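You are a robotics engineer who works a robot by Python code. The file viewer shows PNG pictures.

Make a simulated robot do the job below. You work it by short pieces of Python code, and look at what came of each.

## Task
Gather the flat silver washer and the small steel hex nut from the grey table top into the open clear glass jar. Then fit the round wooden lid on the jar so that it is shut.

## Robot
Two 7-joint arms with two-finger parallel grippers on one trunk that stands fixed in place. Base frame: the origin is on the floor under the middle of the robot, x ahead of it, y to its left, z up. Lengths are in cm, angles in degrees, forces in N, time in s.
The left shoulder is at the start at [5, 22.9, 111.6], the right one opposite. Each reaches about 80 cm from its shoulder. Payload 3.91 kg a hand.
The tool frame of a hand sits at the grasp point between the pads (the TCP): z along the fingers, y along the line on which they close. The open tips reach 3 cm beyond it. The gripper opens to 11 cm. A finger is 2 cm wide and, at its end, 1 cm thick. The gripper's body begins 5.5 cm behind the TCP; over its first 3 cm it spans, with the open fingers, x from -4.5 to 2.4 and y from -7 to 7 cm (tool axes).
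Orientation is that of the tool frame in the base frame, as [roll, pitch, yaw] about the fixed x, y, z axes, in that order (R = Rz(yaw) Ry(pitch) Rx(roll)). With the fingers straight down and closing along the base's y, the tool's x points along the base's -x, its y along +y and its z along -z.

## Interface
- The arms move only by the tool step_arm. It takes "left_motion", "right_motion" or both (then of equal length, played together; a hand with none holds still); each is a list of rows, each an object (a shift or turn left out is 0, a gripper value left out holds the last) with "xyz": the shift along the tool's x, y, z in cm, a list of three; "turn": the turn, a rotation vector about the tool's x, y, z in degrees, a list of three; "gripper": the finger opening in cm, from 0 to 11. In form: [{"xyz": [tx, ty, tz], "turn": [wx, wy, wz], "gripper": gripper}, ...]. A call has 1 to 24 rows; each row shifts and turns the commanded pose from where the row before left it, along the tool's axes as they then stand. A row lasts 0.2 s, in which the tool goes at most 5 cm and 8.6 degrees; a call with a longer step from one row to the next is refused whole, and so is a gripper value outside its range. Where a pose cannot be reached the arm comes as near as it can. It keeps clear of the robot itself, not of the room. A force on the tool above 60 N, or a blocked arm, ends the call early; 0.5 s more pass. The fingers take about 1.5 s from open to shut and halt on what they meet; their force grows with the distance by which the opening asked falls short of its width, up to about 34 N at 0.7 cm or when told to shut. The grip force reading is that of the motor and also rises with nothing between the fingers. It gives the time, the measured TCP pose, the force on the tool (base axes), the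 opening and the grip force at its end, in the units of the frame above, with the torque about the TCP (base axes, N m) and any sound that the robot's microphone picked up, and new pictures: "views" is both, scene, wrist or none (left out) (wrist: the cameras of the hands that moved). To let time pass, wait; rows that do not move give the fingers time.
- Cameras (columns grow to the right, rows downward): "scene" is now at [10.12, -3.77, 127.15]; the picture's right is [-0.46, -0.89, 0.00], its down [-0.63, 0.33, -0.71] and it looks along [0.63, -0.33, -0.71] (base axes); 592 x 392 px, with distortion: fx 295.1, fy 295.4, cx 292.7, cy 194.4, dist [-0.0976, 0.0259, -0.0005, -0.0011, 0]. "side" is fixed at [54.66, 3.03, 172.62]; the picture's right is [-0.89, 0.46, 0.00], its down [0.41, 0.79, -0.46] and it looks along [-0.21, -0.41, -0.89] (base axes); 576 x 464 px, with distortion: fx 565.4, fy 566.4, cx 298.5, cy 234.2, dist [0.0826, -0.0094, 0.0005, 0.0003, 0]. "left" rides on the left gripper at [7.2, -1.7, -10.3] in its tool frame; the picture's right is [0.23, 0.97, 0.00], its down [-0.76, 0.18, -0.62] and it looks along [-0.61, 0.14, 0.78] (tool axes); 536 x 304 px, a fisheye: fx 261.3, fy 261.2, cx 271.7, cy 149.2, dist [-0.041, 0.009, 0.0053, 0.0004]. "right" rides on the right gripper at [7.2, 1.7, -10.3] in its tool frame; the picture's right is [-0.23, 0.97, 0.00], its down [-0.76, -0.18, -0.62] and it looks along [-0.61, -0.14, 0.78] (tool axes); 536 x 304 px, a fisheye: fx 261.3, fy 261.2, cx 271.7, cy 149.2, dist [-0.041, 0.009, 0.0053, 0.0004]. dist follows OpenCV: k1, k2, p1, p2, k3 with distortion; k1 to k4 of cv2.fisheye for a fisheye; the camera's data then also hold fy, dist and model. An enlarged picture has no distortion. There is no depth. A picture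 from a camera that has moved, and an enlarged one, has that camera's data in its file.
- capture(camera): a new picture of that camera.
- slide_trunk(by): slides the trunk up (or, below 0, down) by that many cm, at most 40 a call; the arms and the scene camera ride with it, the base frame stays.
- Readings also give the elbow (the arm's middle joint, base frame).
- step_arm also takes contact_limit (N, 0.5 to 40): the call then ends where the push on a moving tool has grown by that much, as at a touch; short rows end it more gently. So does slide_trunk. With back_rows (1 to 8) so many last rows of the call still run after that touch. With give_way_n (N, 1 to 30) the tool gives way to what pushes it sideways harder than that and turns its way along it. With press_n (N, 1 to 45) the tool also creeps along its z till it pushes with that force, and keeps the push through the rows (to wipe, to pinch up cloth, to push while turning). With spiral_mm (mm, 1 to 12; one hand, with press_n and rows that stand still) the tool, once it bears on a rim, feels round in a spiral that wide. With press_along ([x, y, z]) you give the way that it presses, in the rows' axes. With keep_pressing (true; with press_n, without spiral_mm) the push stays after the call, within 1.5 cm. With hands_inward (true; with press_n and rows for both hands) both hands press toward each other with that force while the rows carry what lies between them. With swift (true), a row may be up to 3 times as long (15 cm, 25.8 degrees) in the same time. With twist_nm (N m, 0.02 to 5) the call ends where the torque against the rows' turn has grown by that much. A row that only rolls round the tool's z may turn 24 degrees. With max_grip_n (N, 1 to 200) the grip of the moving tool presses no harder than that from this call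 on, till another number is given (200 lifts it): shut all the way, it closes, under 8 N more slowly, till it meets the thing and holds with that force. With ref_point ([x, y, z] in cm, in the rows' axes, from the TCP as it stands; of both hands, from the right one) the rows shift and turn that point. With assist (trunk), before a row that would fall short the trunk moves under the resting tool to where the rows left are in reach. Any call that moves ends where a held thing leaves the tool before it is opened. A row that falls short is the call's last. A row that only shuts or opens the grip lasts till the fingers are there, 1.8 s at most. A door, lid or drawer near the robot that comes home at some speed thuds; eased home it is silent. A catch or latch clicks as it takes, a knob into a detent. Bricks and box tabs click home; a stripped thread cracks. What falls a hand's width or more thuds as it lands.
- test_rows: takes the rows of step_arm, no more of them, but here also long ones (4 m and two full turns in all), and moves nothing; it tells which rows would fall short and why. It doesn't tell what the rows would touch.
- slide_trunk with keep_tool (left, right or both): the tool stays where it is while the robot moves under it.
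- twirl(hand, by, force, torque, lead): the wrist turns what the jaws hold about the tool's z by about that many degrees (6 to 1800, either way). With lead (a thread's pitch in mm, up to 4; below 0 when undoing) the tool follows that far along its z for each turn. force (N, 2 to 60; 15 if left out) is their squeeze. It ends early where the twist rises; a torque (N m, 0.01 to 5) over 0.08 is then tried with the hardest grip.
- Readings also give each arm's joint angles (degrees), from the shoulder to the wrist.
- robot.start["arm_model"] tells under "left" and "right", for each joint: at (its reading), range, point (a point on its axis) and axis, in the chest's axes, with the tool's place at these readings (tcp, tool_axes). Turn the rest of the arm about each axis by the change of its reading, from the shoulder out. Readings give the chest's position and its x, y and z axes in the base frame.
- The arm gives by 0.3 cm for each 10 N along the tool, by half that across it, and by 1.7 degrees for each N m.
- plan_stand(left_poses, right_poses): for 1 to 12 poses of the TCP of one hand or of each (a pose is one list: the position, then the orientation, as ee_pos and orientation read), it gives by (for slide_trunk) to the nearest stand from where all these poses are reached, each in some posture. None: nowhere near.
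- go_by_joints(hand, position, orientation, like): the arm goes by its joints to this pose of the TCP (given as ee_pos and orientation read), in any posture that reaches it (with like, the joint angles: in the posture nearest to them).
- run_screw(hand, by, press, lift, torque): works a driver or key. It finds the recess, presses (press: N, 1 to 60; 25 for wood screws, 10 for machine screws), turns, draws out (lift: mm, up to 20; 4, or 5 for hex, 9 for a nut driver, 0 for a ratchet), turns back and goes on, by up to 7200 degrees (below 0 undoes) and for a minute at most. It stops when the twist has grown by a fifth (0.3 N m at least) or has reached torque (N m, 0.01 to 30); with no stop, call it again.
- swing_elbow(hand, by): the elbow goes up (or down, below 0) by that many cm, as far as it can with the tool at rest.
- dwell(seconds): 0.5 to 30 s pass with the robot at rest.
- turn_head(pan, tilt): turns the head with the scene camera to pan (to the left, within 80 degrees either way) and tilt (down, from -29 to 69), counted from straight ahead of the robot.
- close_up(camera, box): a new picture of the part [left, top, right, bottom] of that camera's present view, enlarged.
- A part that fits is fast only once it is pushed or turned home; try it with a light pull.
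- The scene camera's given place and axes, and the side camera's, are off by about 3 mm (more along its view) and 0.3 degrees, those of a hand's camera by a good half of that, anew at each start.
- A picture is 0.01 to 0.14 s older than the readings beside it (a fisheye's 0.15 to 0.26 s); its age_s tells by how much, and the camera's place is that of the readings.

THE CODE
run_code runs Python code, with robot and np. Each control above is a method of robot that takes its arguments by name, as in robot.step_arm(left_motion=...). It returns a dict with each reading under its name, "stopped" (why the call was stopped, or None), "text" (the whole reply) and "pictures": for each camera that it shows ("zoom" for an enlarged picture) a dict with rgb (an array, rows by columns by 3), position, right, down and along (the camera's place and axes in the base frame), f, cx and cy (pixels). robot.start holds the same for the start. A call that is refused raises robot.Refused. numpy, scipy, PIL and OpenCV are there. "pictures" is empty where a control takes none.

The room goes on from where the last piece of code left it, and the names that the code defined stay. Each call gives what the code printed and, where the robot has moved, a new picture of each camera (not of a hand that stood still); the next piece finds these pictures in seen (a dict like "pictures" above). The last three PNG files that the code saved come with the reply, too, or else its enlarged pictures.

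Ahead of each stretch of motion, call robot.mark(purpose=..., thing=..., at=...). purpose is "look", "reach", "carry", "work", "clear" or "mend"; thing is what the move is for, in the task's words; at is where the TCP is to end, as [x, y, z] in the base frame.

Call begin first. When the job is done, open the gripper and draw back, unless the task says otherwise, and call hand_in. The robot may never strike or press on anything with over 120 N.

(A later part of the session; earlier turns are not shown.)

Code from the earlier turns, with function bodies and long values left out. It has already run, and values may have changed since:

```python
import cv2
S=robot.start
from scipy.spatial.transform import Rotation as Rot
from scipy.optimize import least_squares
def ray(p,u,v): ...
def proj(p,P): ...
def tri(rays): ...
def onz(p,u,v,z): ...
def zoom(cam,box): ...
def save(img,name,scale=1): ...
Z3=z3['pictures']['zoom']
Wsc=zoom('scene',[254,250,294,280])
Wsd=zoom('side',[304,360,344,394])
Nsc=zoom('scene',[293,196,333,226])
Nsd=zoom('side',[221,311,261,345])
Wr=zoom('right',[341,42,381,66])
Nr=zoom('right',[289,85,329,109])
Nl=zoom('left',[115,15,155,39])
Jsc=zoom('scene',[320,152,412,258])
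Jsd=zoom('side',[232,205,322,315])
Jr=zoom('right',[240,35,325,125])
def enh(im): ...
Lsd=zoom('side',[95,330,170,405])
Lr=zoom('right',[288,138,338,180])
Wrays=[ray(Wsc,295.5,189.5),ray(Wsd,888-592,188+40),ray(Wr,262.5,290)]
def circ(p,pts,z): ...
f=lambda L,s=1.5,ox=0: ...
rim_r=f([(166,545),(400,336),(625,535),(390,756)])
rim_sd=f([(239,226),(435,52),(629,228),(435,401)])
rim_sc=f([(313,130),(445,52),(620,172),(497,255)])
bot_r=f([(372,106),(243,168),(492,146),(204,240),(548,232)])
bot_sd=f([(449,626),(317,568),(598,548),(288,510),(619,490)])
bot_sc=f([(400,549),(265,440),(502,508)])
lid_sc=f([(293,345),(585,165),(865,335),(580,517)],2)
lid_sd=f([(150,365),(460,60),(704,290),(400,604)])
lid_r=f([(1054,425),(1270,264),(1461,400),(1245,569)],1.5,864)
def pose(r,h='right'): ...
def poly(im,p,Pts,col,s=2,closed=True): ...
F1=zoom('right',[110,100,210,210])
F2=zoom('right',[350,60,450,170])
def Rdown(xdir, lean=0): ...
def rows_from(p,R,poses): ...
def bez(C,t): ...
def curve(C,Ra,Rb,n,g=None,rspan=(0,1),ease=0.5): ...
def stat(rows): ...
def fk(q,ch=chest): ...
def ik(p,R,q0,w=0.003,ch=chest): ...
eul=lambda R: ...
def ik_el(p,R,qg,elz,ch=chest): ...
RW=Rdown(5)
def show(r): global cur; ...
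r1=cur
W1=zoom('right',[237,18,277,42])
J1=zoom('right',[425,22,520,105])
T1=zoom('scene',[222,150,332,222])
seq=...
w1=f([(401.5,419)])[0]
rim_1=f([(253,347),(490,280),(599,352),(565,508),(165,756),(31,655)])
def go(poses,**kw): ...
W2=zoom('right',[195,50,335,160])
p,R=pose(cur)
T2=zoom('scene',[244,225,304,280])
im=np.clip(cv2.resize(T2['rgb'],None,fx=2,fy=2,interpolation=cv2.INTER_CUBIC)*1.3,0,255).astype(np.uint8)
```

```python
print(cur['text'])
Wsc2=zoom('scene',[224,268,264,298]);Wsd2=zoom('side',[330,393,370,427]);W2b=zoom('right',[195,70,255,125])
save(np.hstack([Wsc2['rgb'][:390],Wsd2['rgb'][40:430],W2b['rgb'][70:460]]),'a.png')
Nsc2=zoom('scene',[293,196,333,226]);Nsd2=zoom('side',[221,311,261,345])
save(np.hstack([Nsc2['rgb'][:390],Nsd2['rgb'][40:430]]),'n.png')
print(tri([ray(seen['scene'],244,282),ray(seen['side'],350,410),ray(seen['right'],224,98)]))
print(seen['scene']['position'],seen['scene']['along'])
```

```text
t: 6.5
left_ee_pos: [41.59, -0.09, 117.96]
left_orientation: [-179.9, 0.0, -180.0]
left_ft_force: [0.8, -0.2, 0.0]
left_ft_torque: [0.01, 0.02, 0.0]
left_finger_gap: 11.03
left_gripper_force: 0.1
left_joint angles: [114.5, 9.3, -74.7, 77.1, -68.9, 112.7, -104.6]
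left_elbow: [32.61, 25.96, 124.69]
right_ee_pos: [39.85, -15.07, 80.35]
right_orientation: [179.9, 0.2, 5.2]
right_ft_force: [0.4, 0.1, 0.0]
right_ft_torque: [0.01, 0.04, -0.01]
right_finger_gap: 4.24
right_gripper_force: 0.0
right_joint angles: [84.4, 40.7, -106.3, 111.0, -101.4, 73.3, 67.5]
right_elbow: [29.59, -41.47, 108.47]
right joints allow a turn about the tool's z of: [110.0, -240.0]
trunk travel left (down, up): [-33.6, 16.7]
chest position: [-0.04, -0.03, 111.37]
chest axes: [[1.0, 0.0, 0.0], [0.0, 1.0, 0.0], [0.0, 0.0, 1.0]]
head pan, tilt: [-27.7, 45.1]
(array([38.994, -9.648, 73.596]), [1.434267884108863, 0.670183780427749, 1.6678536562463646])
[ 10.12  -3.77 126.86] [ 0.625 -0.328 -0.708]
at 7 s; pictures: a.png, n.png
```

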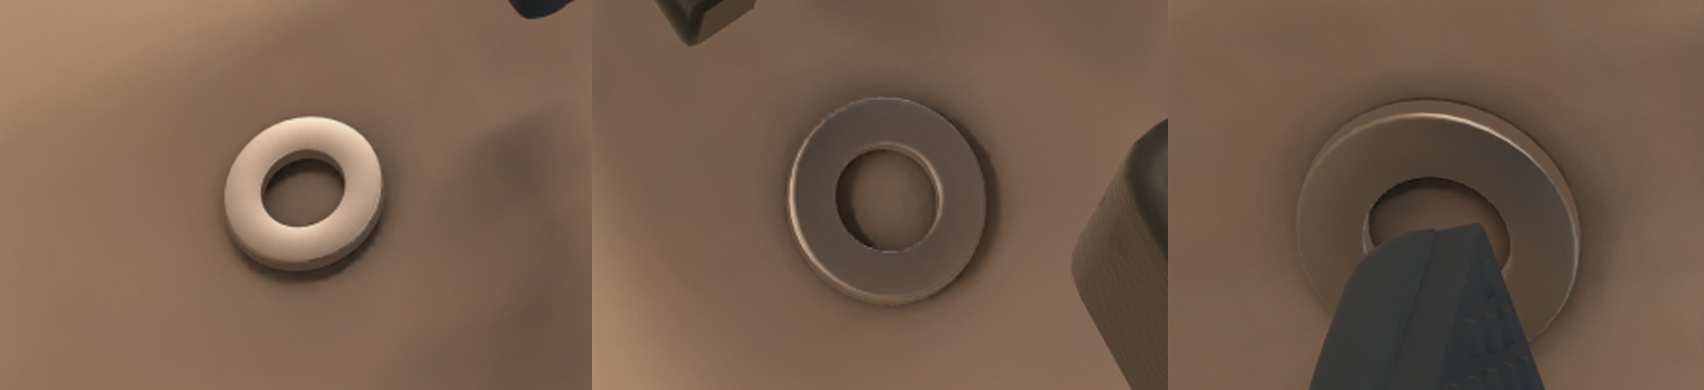

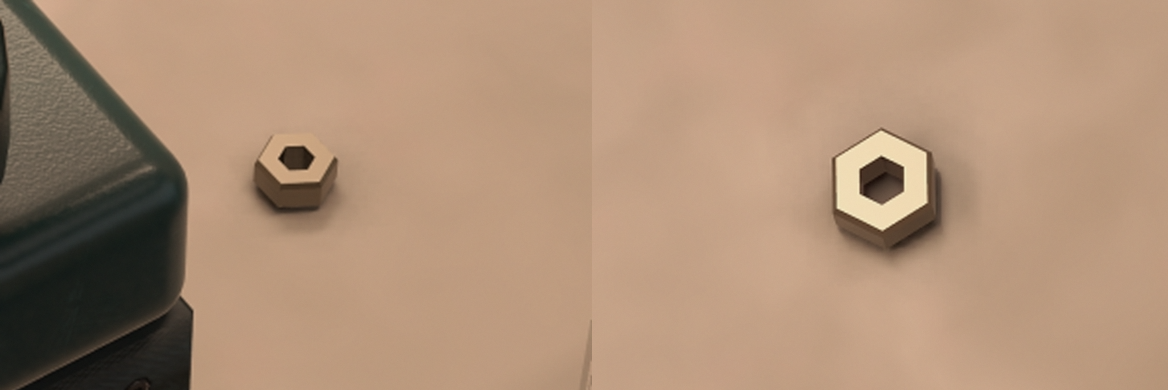

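```python
import time
print(onz(Wsc2,303,188,75.3),onz(Wsd2,888-592,198+40,75.3),onz(W2b,1436-1168,240+70,75.3),W2b['age_s'],Wsd2['age_s'])
time.sleep(1.0)
Wsc3=zoom('scene',[224,268,264,298]);Wsd3=zoom('side',[330,393,370,427]);c=robot.capture(camera='right');print(c.get('t'),c['pictures']['right']['age_s'])
save(np.hstack([Wsc3['rgb'][:390],Wsd3['rgb'][40:430]]),'a.png')
save(c['pictures']['right']['rgb'],'b.png',2)
save(robot.capture(camera='scene')['pictures']['scene']['rgb'],'c.png',2)
```

```text
[38.808 -8.366 75.3  ] [38.705 -8.897 75.3  ] [ 39.522 -11.732  75.3  ] 0.214 0.042
None 0.214
at 7 s; pictures: a.png, b.png, c.png
```

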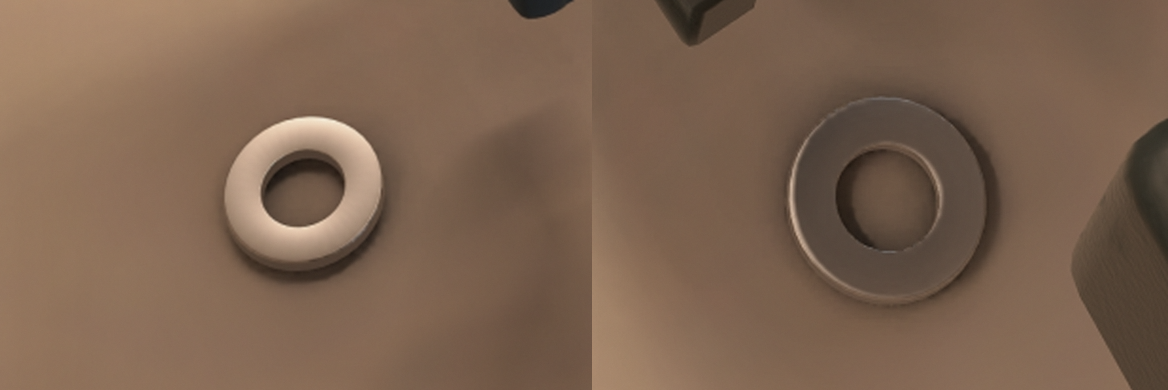

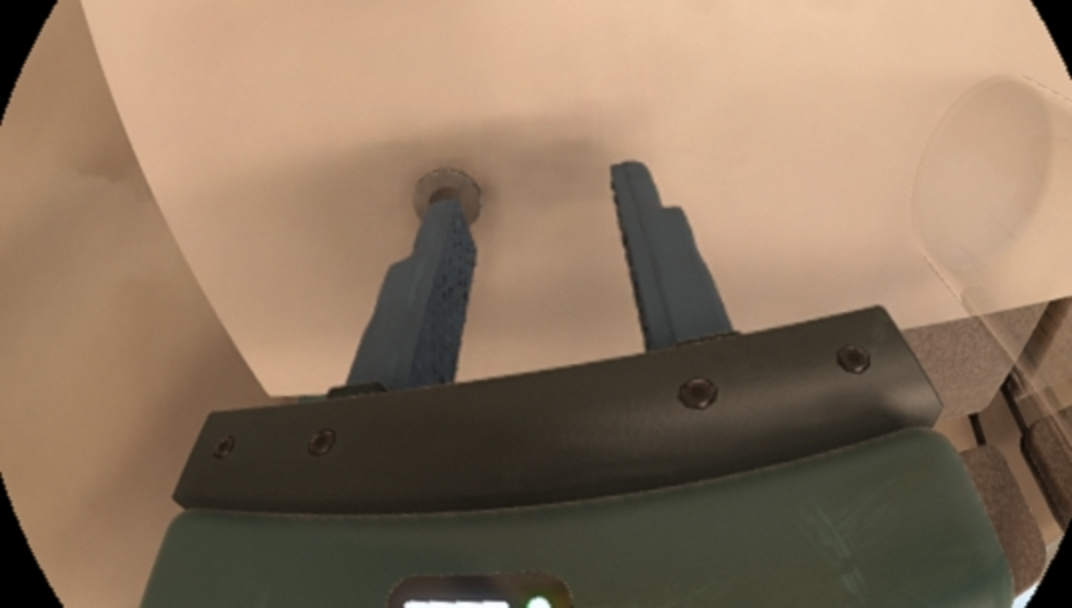

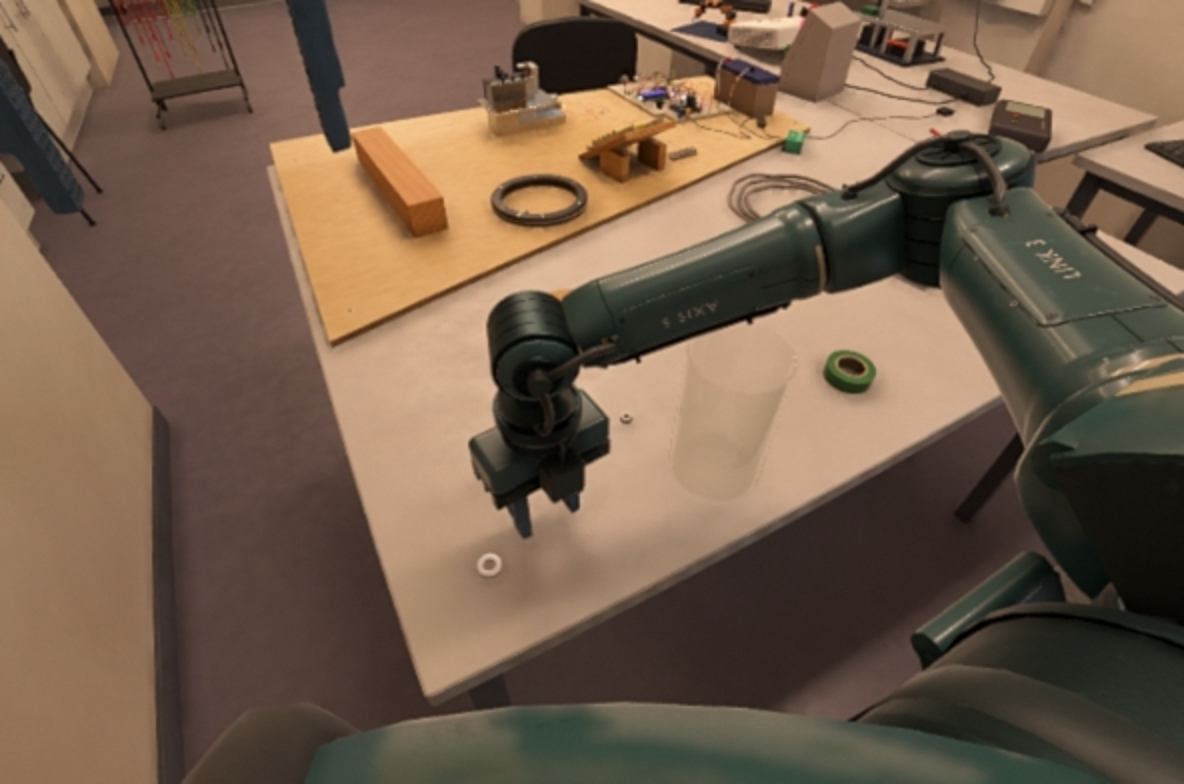

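```python
r=robot.dwell(seconds=0.5);show(r)
```

```text
{'stopped': None, 't': 7.1, 'right_ee_pos': [39.85, -15.07, 80.36], 'right_orientation': [179.9, 0.2, 5.2], 'right_ft_force': [-1.4, 0.2, 0.0], 'right_mean force': [0.16, 0.21, -0.18], 'right_ft_torque': [0.0, 0.02, 0.02], 'right_finger_gap': 4.24, 'right_gripper_force': 0.0, 'right_joint angles': [84.4, 40.7, -106.3, 111.0, -101.4, 73.3, 67.5], 'right_elbow': [29.59, -41.47, 108.47], 'trunk travel left (down, up)': [-33.6, 16.7], 'chest position': [-0.04, -0.03, 111.36]}
at 7 s; pictures: scene, side
```

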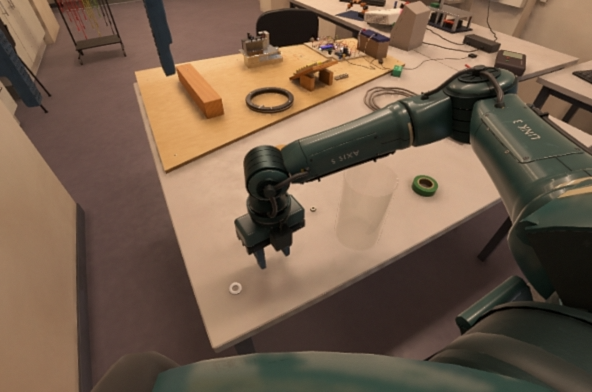

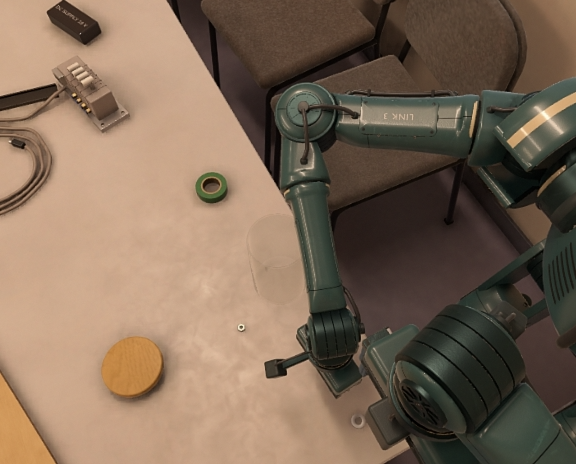

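```python
r2=cur
Wsc3=zoom('scene',[215,273,255,303]);Wsd3=zoom('side',[338,404,378,438])
w=onz(seen['scene'],235.5,288,75.3);print(w)
c=robot.capture(camera='right')['pictures']['right'];u,v=proj(c,w)[0]
W3=zoom('right',[u-28,v-28,u+28,v+28])
save(np.hstack([Wsc3['rgb'][:390],Wsd3['rgb'][40:430],W3['rgb'][70:460]]),'a.png')
save(c['rgb'],'b.png',2)
```

```text
[38.505 -6.431 75.3  ]
at 7 s; pictures: a.png, b.png
```

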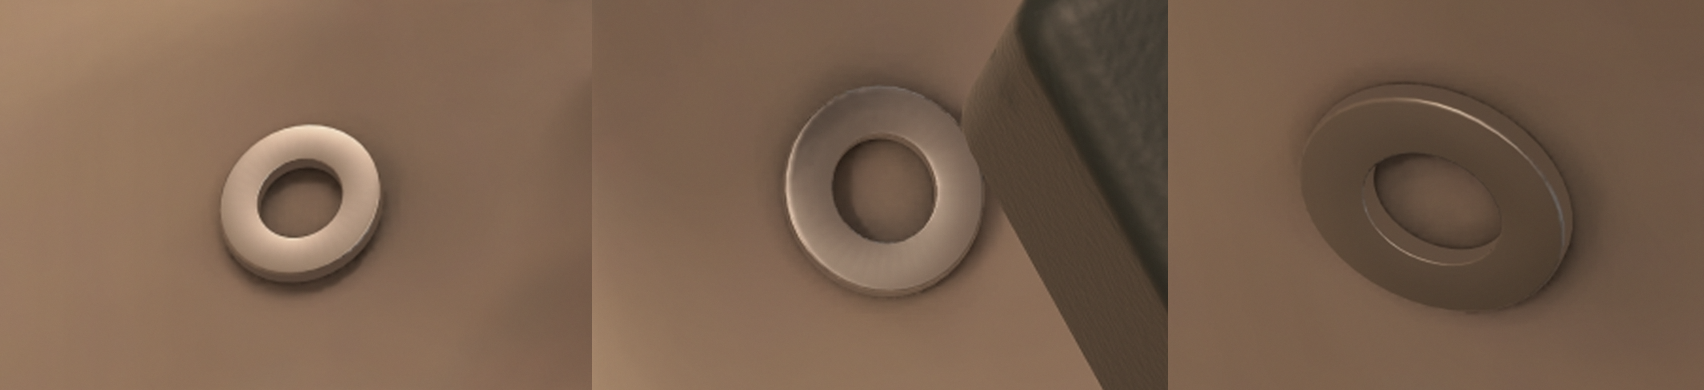

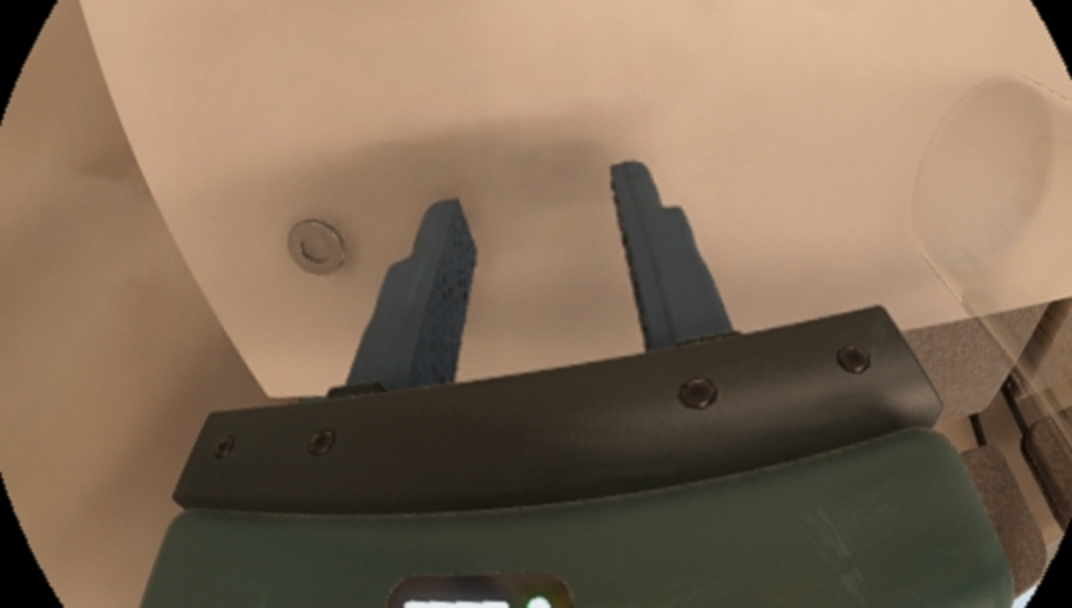

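```python
def corr(p,c):
    q=dict(p);M=np.array([p['right'],p['down'],p['along']]).T
    q['position']=np.array(p['position'])+M@c[:3]
    M2=M@Rot.from_rotvec(np.radians(c[3:])).as_matrix();q['right'],q['down'],q['along']=M2.T;return q
# (camera, view id, picture, name, pixel)
obs=[('scene',0,Wsc,'W0',(295.5,189.5)),('side',0,Wsd,'W0',(296,228)),('right',0,Wr,'W0',(262.5,290)),('right',1,W1,'W0',w1),
 ('scene',0,Nsc,'N',(295.5,169)),('side',0,Nsd,'N',(289.5,220.5)),('right',0,Nr,'N',(266,285.5)),('left',0,Nl,'N',(278.5,291)),('scene',2,Nsc2,'N',(296,158.5)),
 ('scene',2,Wsc3,'W',(300,198.5)),('side',0,Wsd3,'W',(884.5-592,188+40)),('right',2,W3,'W',(1432.5-1168,208+70))]
fobs=[('right',0,F1,S,(1,-1),f([(585,118)])[0]),('right',0,F1,S,(-1,-1),f([(671,278)])[0]),('right',0,F2,S,(1,1),f([(898,201)],1.5,804)[0]),('right',0,F2,S,(-1,1),f([(898,380)],1.5,804)[0]),
 ('right',2,W2,r2,(1,-1),f([(284,518)],2)[0]),('right',2,W2,r2,(-1,-1),f([(357,711)],2)[0]),('right',2,W2,r2,(1,1),f([(832,398)],2)[0]),
 ('scene',1,T1,r1,(1,1),f([(915,304)],2)[0]),('scene',1,T1,r1,(-1,1),f([(989,376)],2)[0]),('scene',1,T1,r1,(-1,-1),f([(321,680)],2)[0]),
 ('scene',2,T2,r2,(-1,1),f([(764,451)],2)[0]),('scene',2,T2,r2,(-1,-1),f([(483,605)],2)[0])]
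cobs=[('right',0,Jr,'rim',rim_r),('side',0,Jsd,'rim',rim_sd),('scene',0,Jsc,'rim',rim_sc),('right',1,J1,'rim',rim_1),
 ('right',0,Jr,'bot',bot_r),('side',0,Jsd,'bot',bot_sd),('scene',0,Jsc,'bot',bot_sc),
 ('right',0,Lr,'lid',lid_r),('side',0,Lsd,'lid',lid_sd),('scene',0,Z3,'lid',lid_sc)]
for pic,rr in ((F1,S),(W1,r1),(W2,r2),(W3,r2)):
    p,R=pose(rr);print(R.T@(pic['position']-p),R.T@pic['along'])
def bundle(extra=None):
    V={'right':np.zeros(6),'scene':np.zeros(6),'side':np.zeros(6),'left':np.zeros(6),'W0':np.array([40,-15.]),'W':np.array([38.5,-6.5]),'N':np.array([48.9,-29.5]),'tz':np.array([75.]),'jar':np.array([38.7,-34.8,91.2,5.]),'lid':np.array([67.8,-31.5,77.5,5.]),'d':np.array([0.05])}
    for o in obs+cobs+fobs:
        if o[0] in('right','scene'): V[o[0]+str(o[1])]=np.zeros(6)
    keys=list(V);idx=np.cumsum([0]+[len(V[k]) for k in keys])
    un=lambda x:{k:x[idx[i]:idx[i+1]] for i,k in enumerate(keys)}
    def res(x):
        v=un(x);out=[]
        def cam(c,i,p): return corr(p,v[c]+v.get(c+str(i),np.zeros(6)))
        for c,i,p,n,uv in obs:
            X=np.r_[v[n],v['tz'][0]+(0.65 if n=='N' else 0.25)];o,d=ray(cam(c,i,p),*uv);out+=list(np.cross(X-o,d)/0.03)
        for c,i,p,rr,(sx,sy),uv in fobs:
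            pp,R=pose(rr);X=pp+R@[sx,sy*(rr['right_finger_gap']/2+v['d'][0]),3]
            o,d=ray(corr(p,v[c]) if c=='right' else cam(c,i,p),*uv);out+=list(np.cross(X-o,d)/0.05)
        for c,i,p,n,pts in cobs:
            C=v['lid'] if n=='lid' else v['jar'];z=v['tz'][0] if n=='bot' else C[2];q=cam(c,i,p)
            out+=[(np.linalg.norm(onz(q,a,b,z)[:2]-C[:2])-C[3])/0.06 for a,b in pts]
        for k in keys:
            if k in('right','left'): out+=list(v[k]/[.18,.18,.25,.18,.18,.18])
            elif k in('scene','side'): out+=list(v[k]/[.3,.3,.5,.3,.3,.3])
            elif len(v[k])==6: out+=list(v[k]/[.03,.03,.03,.04,.04,.04])
        if extra: out+=extra(v)
        return np.array(out)
    s=least_squares(res,np.concatenate([V[k] for k in keys]));sd=un(np.sqrt(np.diag(np.linalg.inv(s.jac.T@s.jac))))
    v=un(s.x);print('chi2',2*s.cost,len(s.fun),np.abs(s.fun).max())
    for k in keys[:11]: print(k,v[k],'+-',sd[k])
    return v
B=bundle()
```

```text
[  7.317   1.613 -10.24 ] [-0.606 -0.143  0.783]
[  7.156   1.673 -10.333] [-0.608 -0.14   0.781]
[  7.178   1.628 -10.252] [-0.608 -0.142  0.781]
[  7.168   1.627 -10.262] [-0.608 -0.142  0.781]
chi2 92.80546591923297 175 3.025210284987005
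right [ 0.192  0.008 -0.003 -0.338 -0.113 -0.239] +- [0.032 0.029 0.068 0.071 0.079 0.097]
scene [-0.208  0.144  0.235 -0.009  0.074 -0.009] +- [0.124 0.105 0.118 0.109 0.131 0.105]
side [ 0.124  0.064  0.124 -0.329  0.049 -0.089] +- [0.208 0.222 0.212 0.133 0.123 0.113]
left [-0.057  0.009 -0.062  0.008 -0.063 -0.031] +- [0.148 0.145 0.207 0.145 0.143 0.159]
W0 [ 39.95  -15.057] +- [0.032 0.031]
W [38.425 -6.291] +- [0.038 0.041]
N [ 48.947 -29.381] +- [0.045 0.042]
tz [75.06] +- [0.057]
jar [ 38.679 -34.528  91.389   4.955] +- [0.04  0.04  0.055 0.015]
lid [ 67.846 -31.306  77.523   4.962] +- [0.09  0.075 0.103 0.02 ]
d [0.095] +- [0.021]
at 7 s; pictures: none, as the robot has not moved
```

```python
p,R=pose(cur)
robot.mark(purpose='reach',thing='flat silver washer',at=[38.42,-6.29,78.1])
r=go(curve([p,[38.42,-6.29,80.6],[38.42,-6.29,79.0]],R,RW,5,ease=0.8))
r3=cur
W4=zoom('right',[205,60,335,170])
p,R=pose(cur);g=cur['right_finger_gap']/2
im=np.clip(cv2.resize(W4['rgb'],None,fx=2,fy=2,interpolation=cv2.INTER_CUBIC)*1.4,0,255).astype(np.uint8)
ring=lambda c,r,z:[[c[0]+r*np.cos(a),c[1]+r*np.sin(a),z] for a in np.linspace(0,2*np.pi,72,endpoint=False)]
poly(im,corr(W4,B['right']),ring(p,1.2,75.31),(0,255,0))
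save(im,'a.png')
```

```text
(5, np.float64(2.59), np.float64(0.08))
{'stopped': None, 't': 8.4, 'right_ee_pos': [38.61, -6.29, 78.88], 'right_orientation': [179.8, 0.3, 5.2], 'right_ft_force': [0.8, 1.1, 0.6], 'right_ft_torque': [0.01, -0.04, -0.01], 'right_finger_gap': 4.24, 'right_gripper_force': 0.0, 'right_joint angles': [80.9, 25.8, -104.8, 106.1, -103.3, 74.8, 78.1], 'right_elbow': [33.23, -34.75, 106.53], "right joints allow a turn about the tool's z of": [100.0, -250.0], 'trunk travel left (down, up)': [-33.6, 16.7], 'chest position': [-0.03, -0.03, 111.37]}
at 8 s; pictures: scene, right, side, a.png
```

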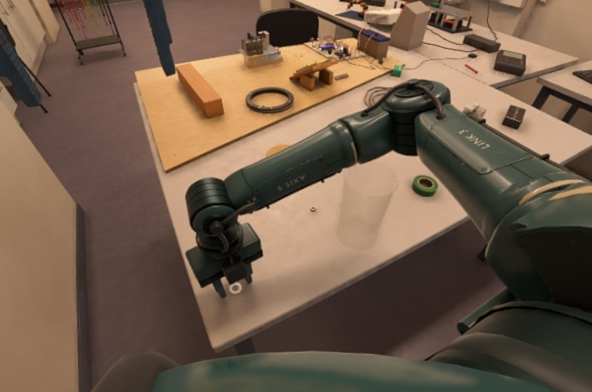

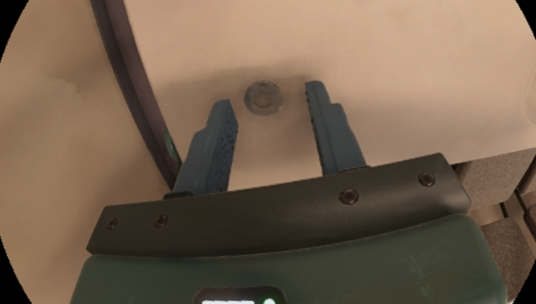

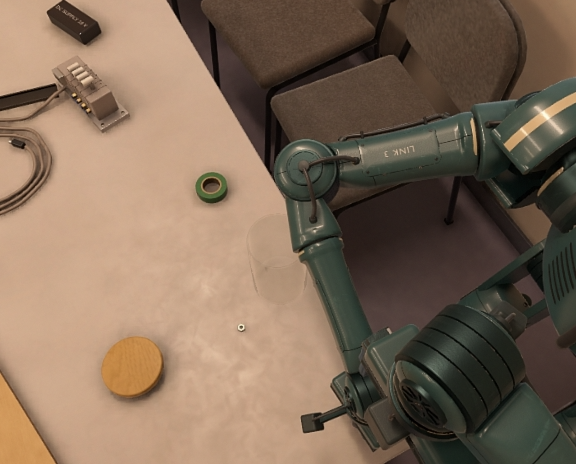

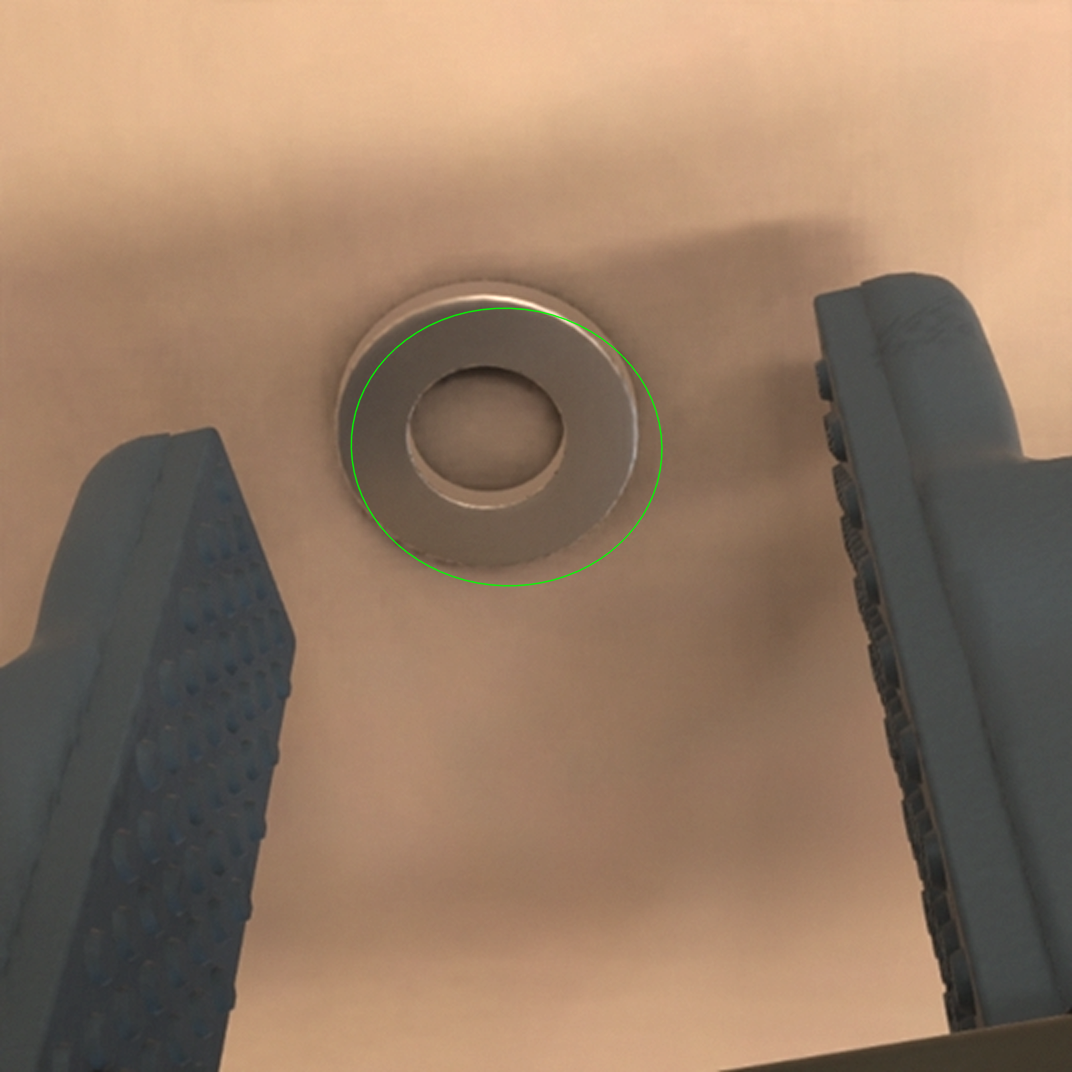

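```python
rows=[{'xyz':[0,-0.08,0.3]},{'xyz':[0,-0.04,0.25]},{'xyz':[0,0,0.15]}]+[{'xyz':[0,0,0.08]} for _ in range(9)]
r=robot.step_arm(right_motion=rows,contact_limit=3);show(r)
W5=zoom('right',[205,60,335,170]);save(np.clip(W5['rgb']*1.4,0,255),'a.png',2)
T3=zoom('scene',[213,268,258,305]);save(np.clip(T3['rgb']*1.4,0,255),'b.png',2)
```

```text
{'stopped': "stopped in row 9 (right hand): the force on the tool changed by as much as was asked; the commanded pose now lies on the row's line, as far along as the tool got", 't': 10.7, 'right_ee_pos': [38.52, -6.34, 78.1], 'right_orientation': [179.9, 0.2, 5.2], 'right_ft_force': [-0.4, -0.6, -0.1], 'right_ft_torque': [-0.01, 0.02, 0.0], 'right_finger_gap': 4.24, 'right_gripper_force': 0.2, 'right_joint angles': [80.0, 25.5, -105.2, 105.4, -104.3, 74.1, 78.0], 'right_elbow': [33.41, -34.6, 105.78], "right joints allow a turn about the tool's z of": [100.0, -250.0], 'trunk travel left (down, up)': [-33.4, 16.9], 'chest position': [-0.05, -0.03, 111.36], 'stopped in row 9 (right hand)': "the force on the tool changed by as much as was asked; the commanded pose now lies on the row's line, as far along as the tool got"}
at 11 s; pictures: scene, right, side, a.png, b.png
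```

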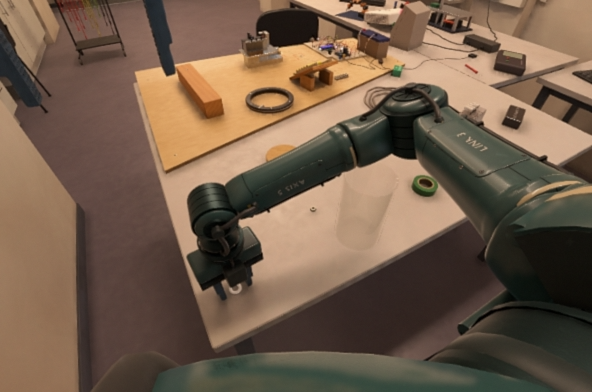

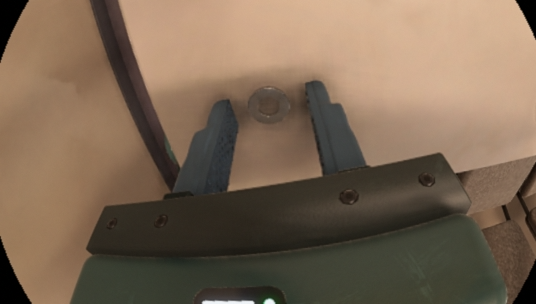

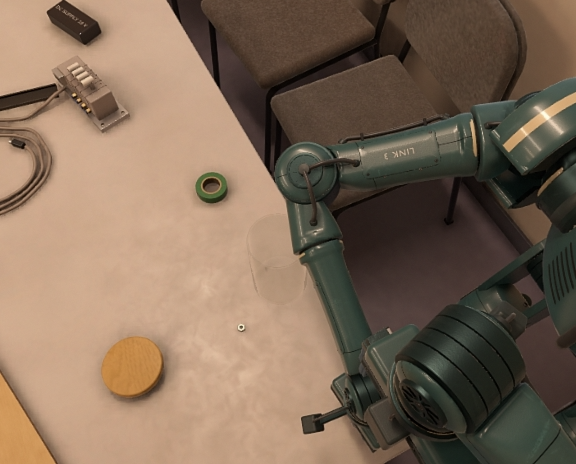

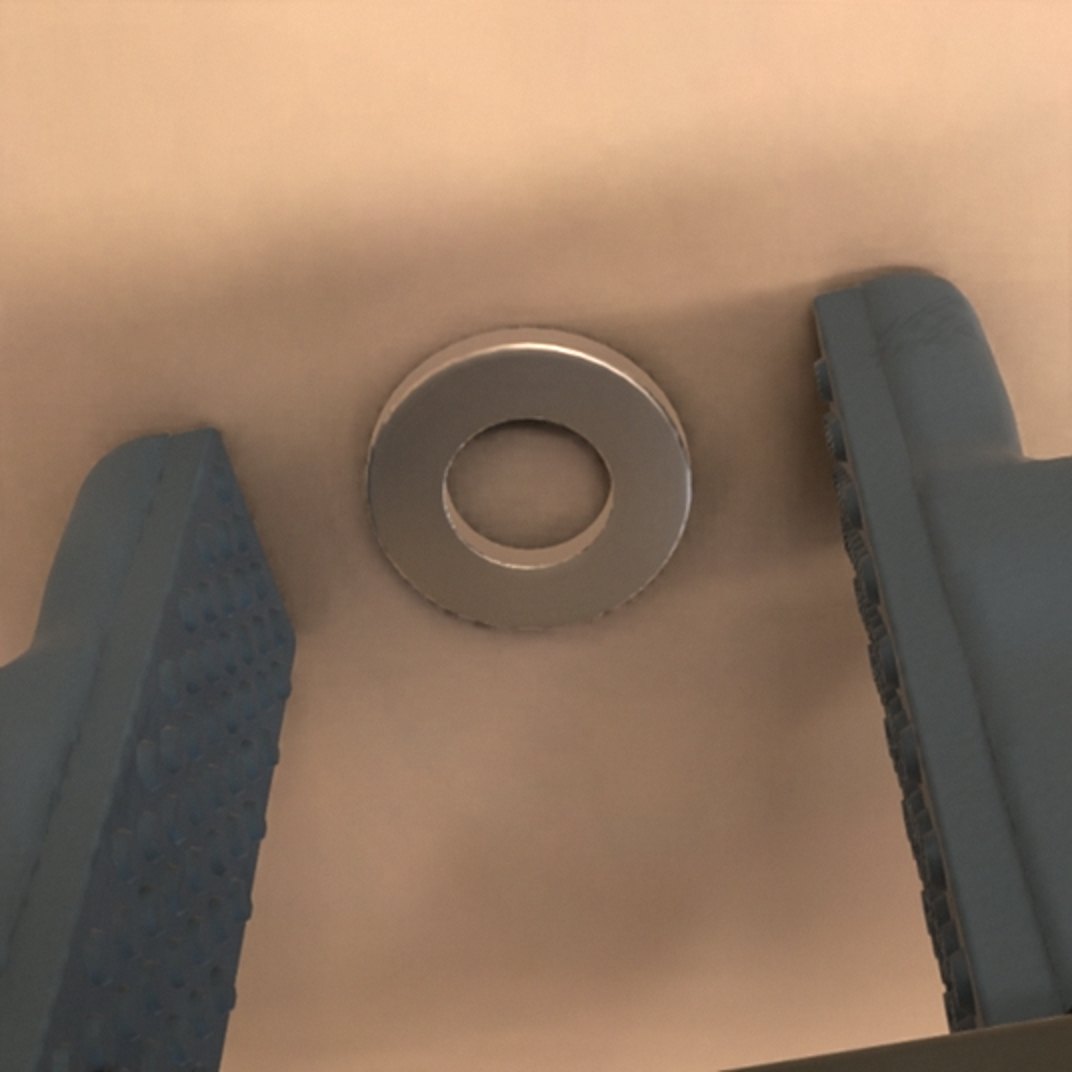

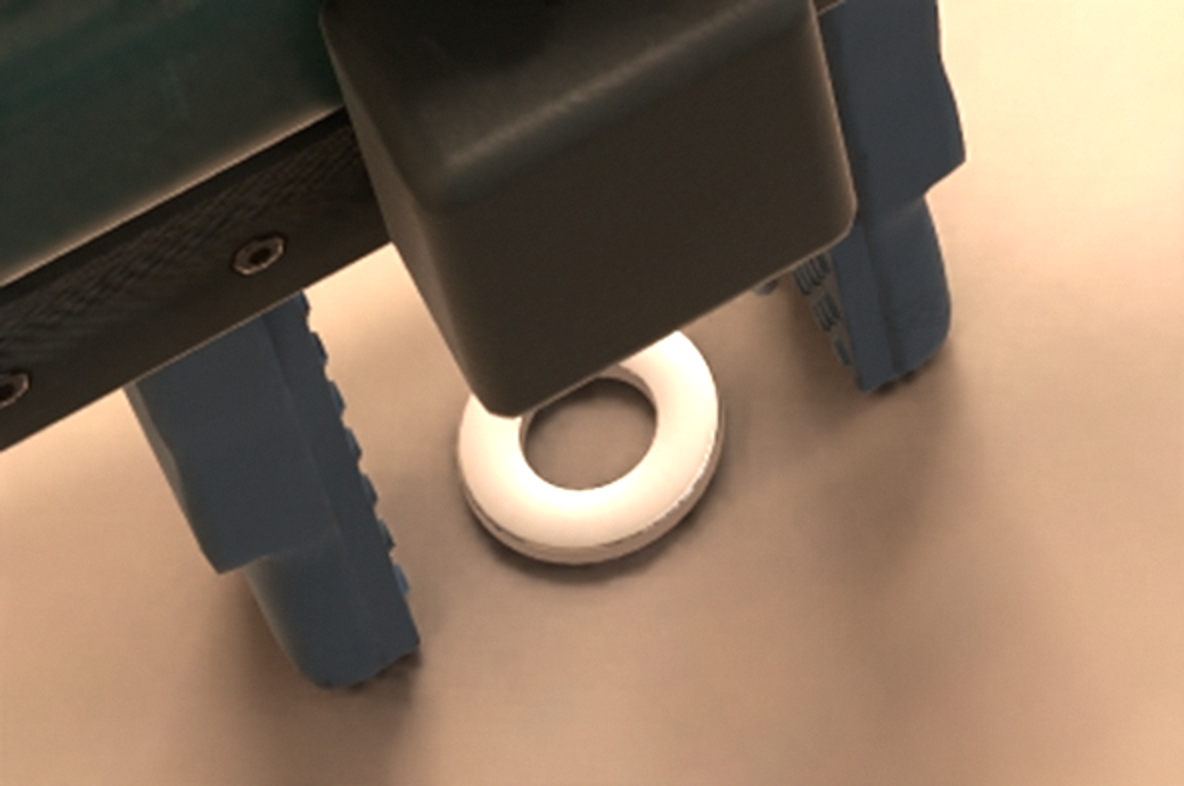

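```python
r4=cur
r=robot.step_arm(right_motion=[{'gripper':0}],max_grip_n=14);show(r)
W6=zoom('right',[225,70,315,150]);save(np.clip(W6['rgb']*1.4,0,255),'a.png',1.5)
```

```text
{'stopped': None, 't': 12.3, 'right_ee_pos': [38.52, -6.33, 78.1], 'right_orientation': [179.8, 0.2, 4.7], 'right_ft_force': [0.2, -0.2, 0.1], 'right_mean force': [0.26, -0.05, -0.16], 'right_ft_torque': [0.03, 0.02, 0.02], 'right_finger_gap': 2.31, 'right_gripper_force': 11.7, 'right_joint angles': [79.9, 25.5, -105.2, 105.4, -104.3, 74.1, 78.3], 'right_elbow': [33.41, -34.6, 105.78], "right joints allow a turn about the tool's z of": [100.0, -250.0], 'trunk travel left (down, up)': [-33.4, 16.9], 'chest position': [-0.04, -0.03, 111.36]}
at 12 s; pictures: scene, right, side, a.png
```

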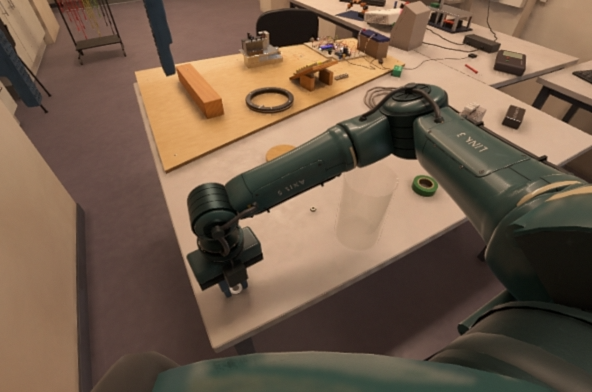

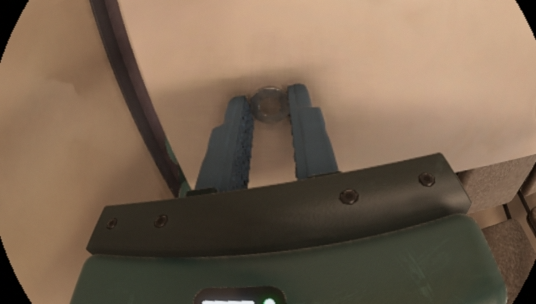

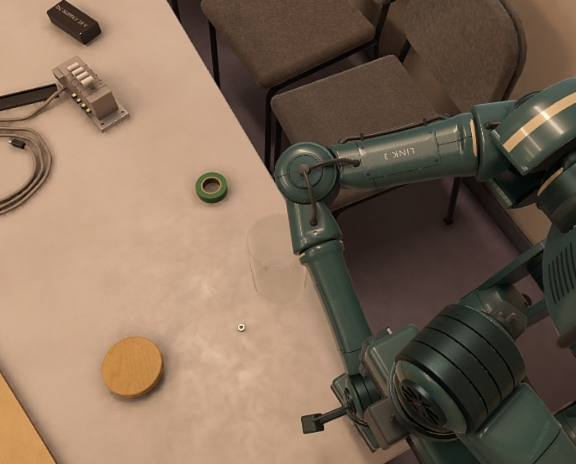

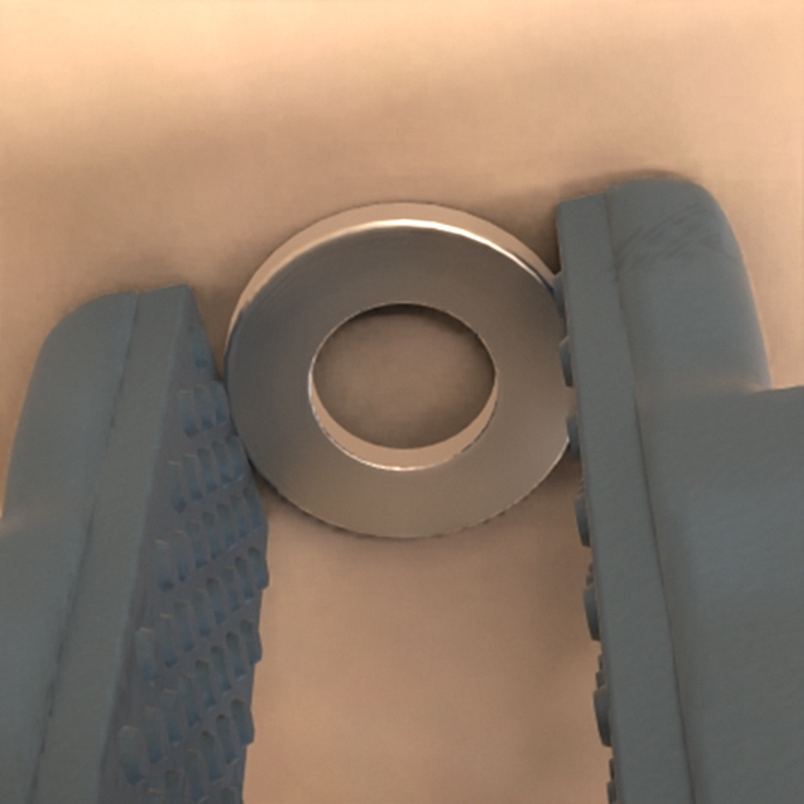

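```python
p,R=pose(cur);J=B['jar'][:3].copy()
C=[p,p+[0,0,6],[38.6,-19,82],[38.7,-15,103],[J[0],J[1],97]]
ps=curve(C,R,RW,14,ease=0.9)
def jarcl(q): return min(np.hypot(max(0,np.linalg.norm((q+[0,y,0])[:2]-J[:2])-5),max(0,q[2]+dz-J[2])) for y,dz in((-2.5,-3),(-5.5,5.5)))
def lcl(q): return np.linalg.norm(q+[0,0,19]-np.array([41.6,-6.6,115]))-6
cl=[(round(jarcl(q[0]),1),round(lcl(q[0]),1)) for q in ps];print([q[0].round(1) for q in ps],np.array(cl).T)
assert min(c[0] for c in cl)>2.4 and min(c[1] for c in cl)>3.5
robot.mark(purpose='carry',thing='flat silver washer',at=[float(J[0]),float(J[1]),86.9])
r=go(ps);r5=cur
J2=zoom('right',[185,20,350,165])
im=cv2.resize(J2['rgb'],None,fx=1.5,fy=1.5,interpolation=cv2.INTER_CUBIC)
poly(im,corr(J2,B['right']),ring(J,4.96,J[2]),(0,255,0),1.5)
save(np.hstack([im,cv2.resize(enh(J2['rgb']),None,fx=1.5,fy=1.5)]),'a.png')
```

```text
[array([38.5, -6.4, 78.8]), array([38.5, -7.1, 80.3]), array([38.5, -8.7, 82. ]), array([ 38.6, -10.9,  84. ]), array([ 38.6, -13.3,  86.4]), array([ 38.6, -15.6,  89.2]), array([ 38.6, -18. ,  92.2]), array([ 38.7, -20.7,  94.9]), array([ 38.7, -23.7,  97. ]), array([ 38.7, -27. ,  97.9]), array([ 38.7, -29.9,  97.9]), array([ 38.7, -32.2,  97.6]), array([ 38.7, -33.8,  97.2]), array([ 38.7, -34.5,  97. ])] [[17.6 16.9 15.3 13.1 10.8  9.1  8.7  6.4  4.2  3.5  3.5  3.2  2.8  2.6]
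 [11.4 10.   8.5  7.1  6.1  5.7  6.4  8.4 11.4 14.7 17.6 19.8 21.4 22.1]]
(14, np.float64(3.82), np.float64(0.04))
{'stopped': None, 't': 15.6, 'right_ee_pos': [38.55, -34.61, 96.9], 'right_orientation': [-180.0, 0.0, 4.9], 'right_ft_force': [0.8, -0.2, -0.6], 'right_ft_torque': [-0.01, 0.02, 0.01], 'right_finger_gap': 2.31, 'right_gripper_force': 11.4, 'right_joint angles': [101.0, 75.5, -93.9, 115.8, -84.6, 94.8, 35.7], 'right_elbow': [14.33, -52.51, 113.13], "right joints allow a turn about the tool's z of": [130.0, -200.0], 'trunk travel left (down, up)': [-33.4, 16.9], 'chest position': [-0.04, -0.03, 111.41]}
at 16 s; pictures: scene, right, side, a.png
```

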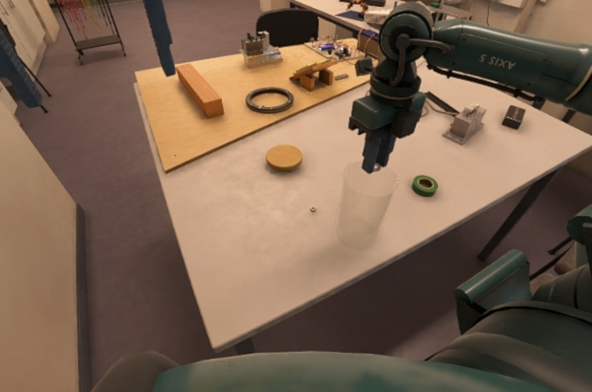

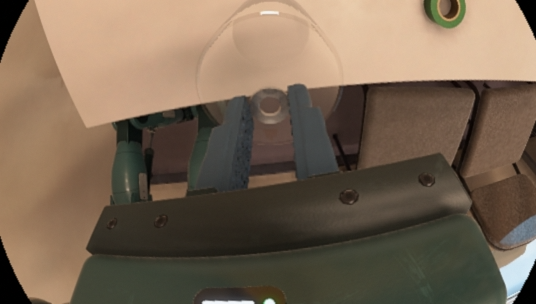

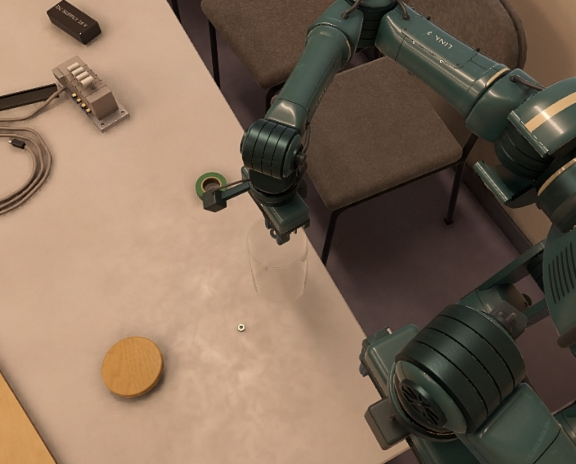

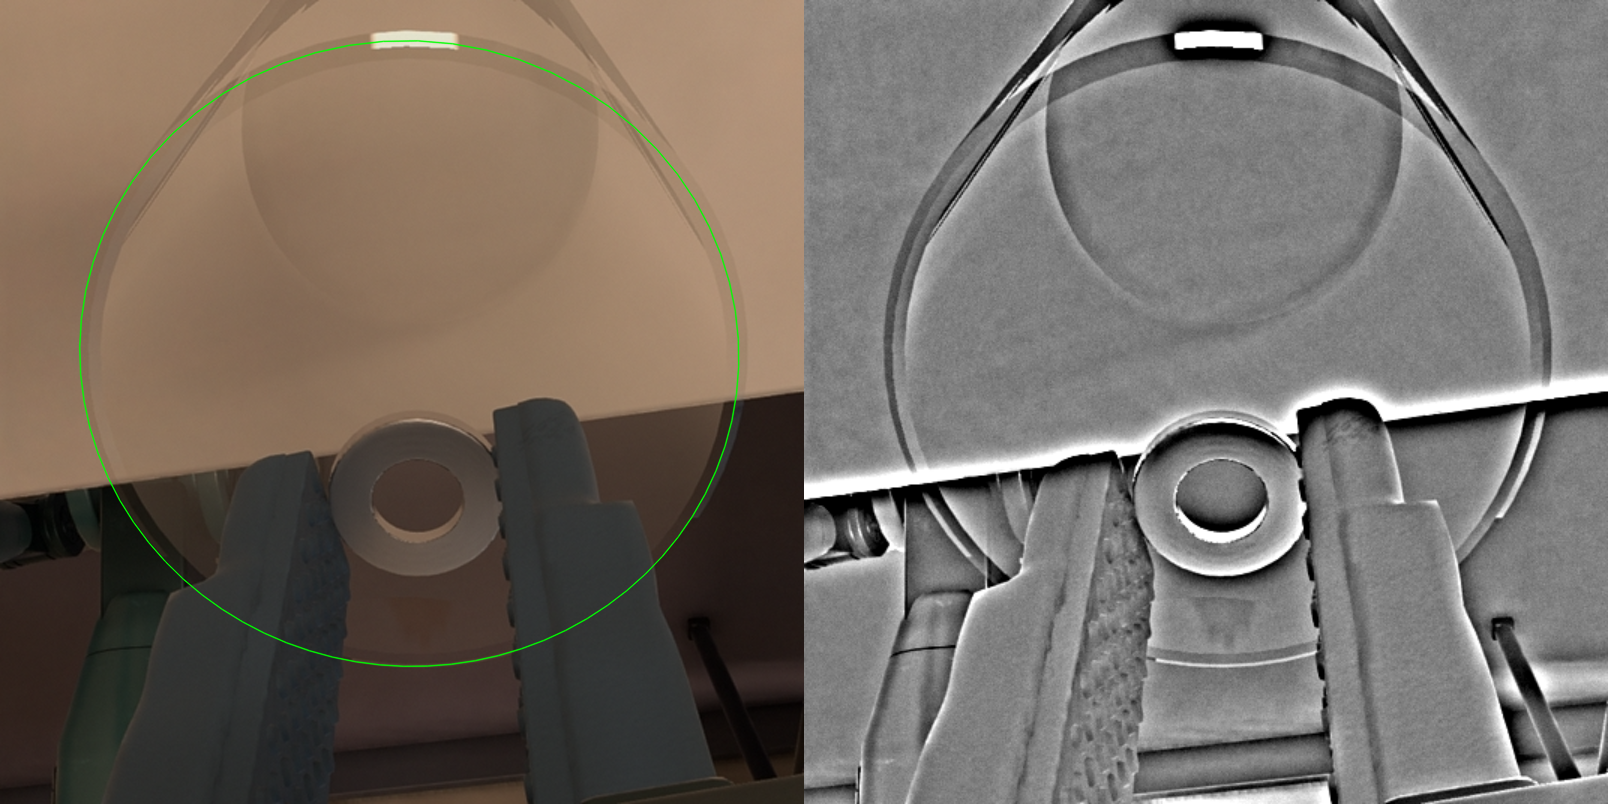

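```python
rim_5=f([(81,350),(414,30),(748,345),(414,665),(700,517),(125,505)])
cobs.append(('right',5,J2,'rim',rim_5))
obs.append(('right',4,W5,'W',f([(528,494)],2)[0]))
p,R=pose(cur)
r=go(curve([p,[38.65,-34.6,86.8]],R,R,7,ease=1.0));r6=cur
J3=robot.capture(camera='right')['pictures']['right']
J3s=zoom('scene',[320,140,412,258])
if r['stopped'] is None:
    robot.mark(purpose='clear',thing='flat silver washer',at=[38.65,-34.6,86.8])
    r=robot.step_arm(right_motion=[{'gripper':3.2},{}]);show(r)
J4=zoom('scene',[320,152,412,258]);save(J4['rgb'],'a.png',1.5)
```

```text
(7, np.float64(2.15), np.float64(0.0))
{'stopped': None, 't': 17.3, 'right_ee_pos': [38.85, -34.38, 86.67], 'right_orientation': [-179.9, -0.2, 5.3], 'right_ft_force': [0.2, 0.7, -0.6], 'right_ft_torque': [0.01, -0.04, 0.0], 'right_finger_gap': 2.31, 'right_gripper_force': 11.8, 'right_joint angles': [88.5, 74.6, -99.3, 114.9, -95.1, 80.2, 35.6], 'right_elbow': [15.22, -52.67, 110.72], "right joints allow a turn about the tool's z of": [130.0, -200.0], 'trunk travel left (down, up)': [-33.4, 16.9], 'chest position': [-0.04, -0.03, 111.41]}
{'stopped': None, 't': 18.1, 'right_ee_pos': [38.84, -34.37, 86.68], 'right_orientation': [-179.9, -0.2, 5.3], 'right_ft_force': [0.1, -0.3, 0.2], 'right_mean force': [-0.11, -0.12, -0.03], 'right_ft_torque': [-0.01, -0.02, 0.02], 'right_finger_gap': 3.2, 'right_gripper_force': 0.0, 'right_joint angles': [88.5, 74.6, -99.3, 114.9, -95.1, 80.2, 35.6], 'right_elbow': [15.22, -52.67, 110.72], "right joints allow a turn about the tool's z of": [130.0, -200.0], 'trunk travel left (down, up)': [-33.4, 16.9], 'chest position': [-0.04, -0.03, 111.41]}
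at 18 s; pictures: scene, right, side, a.png
```

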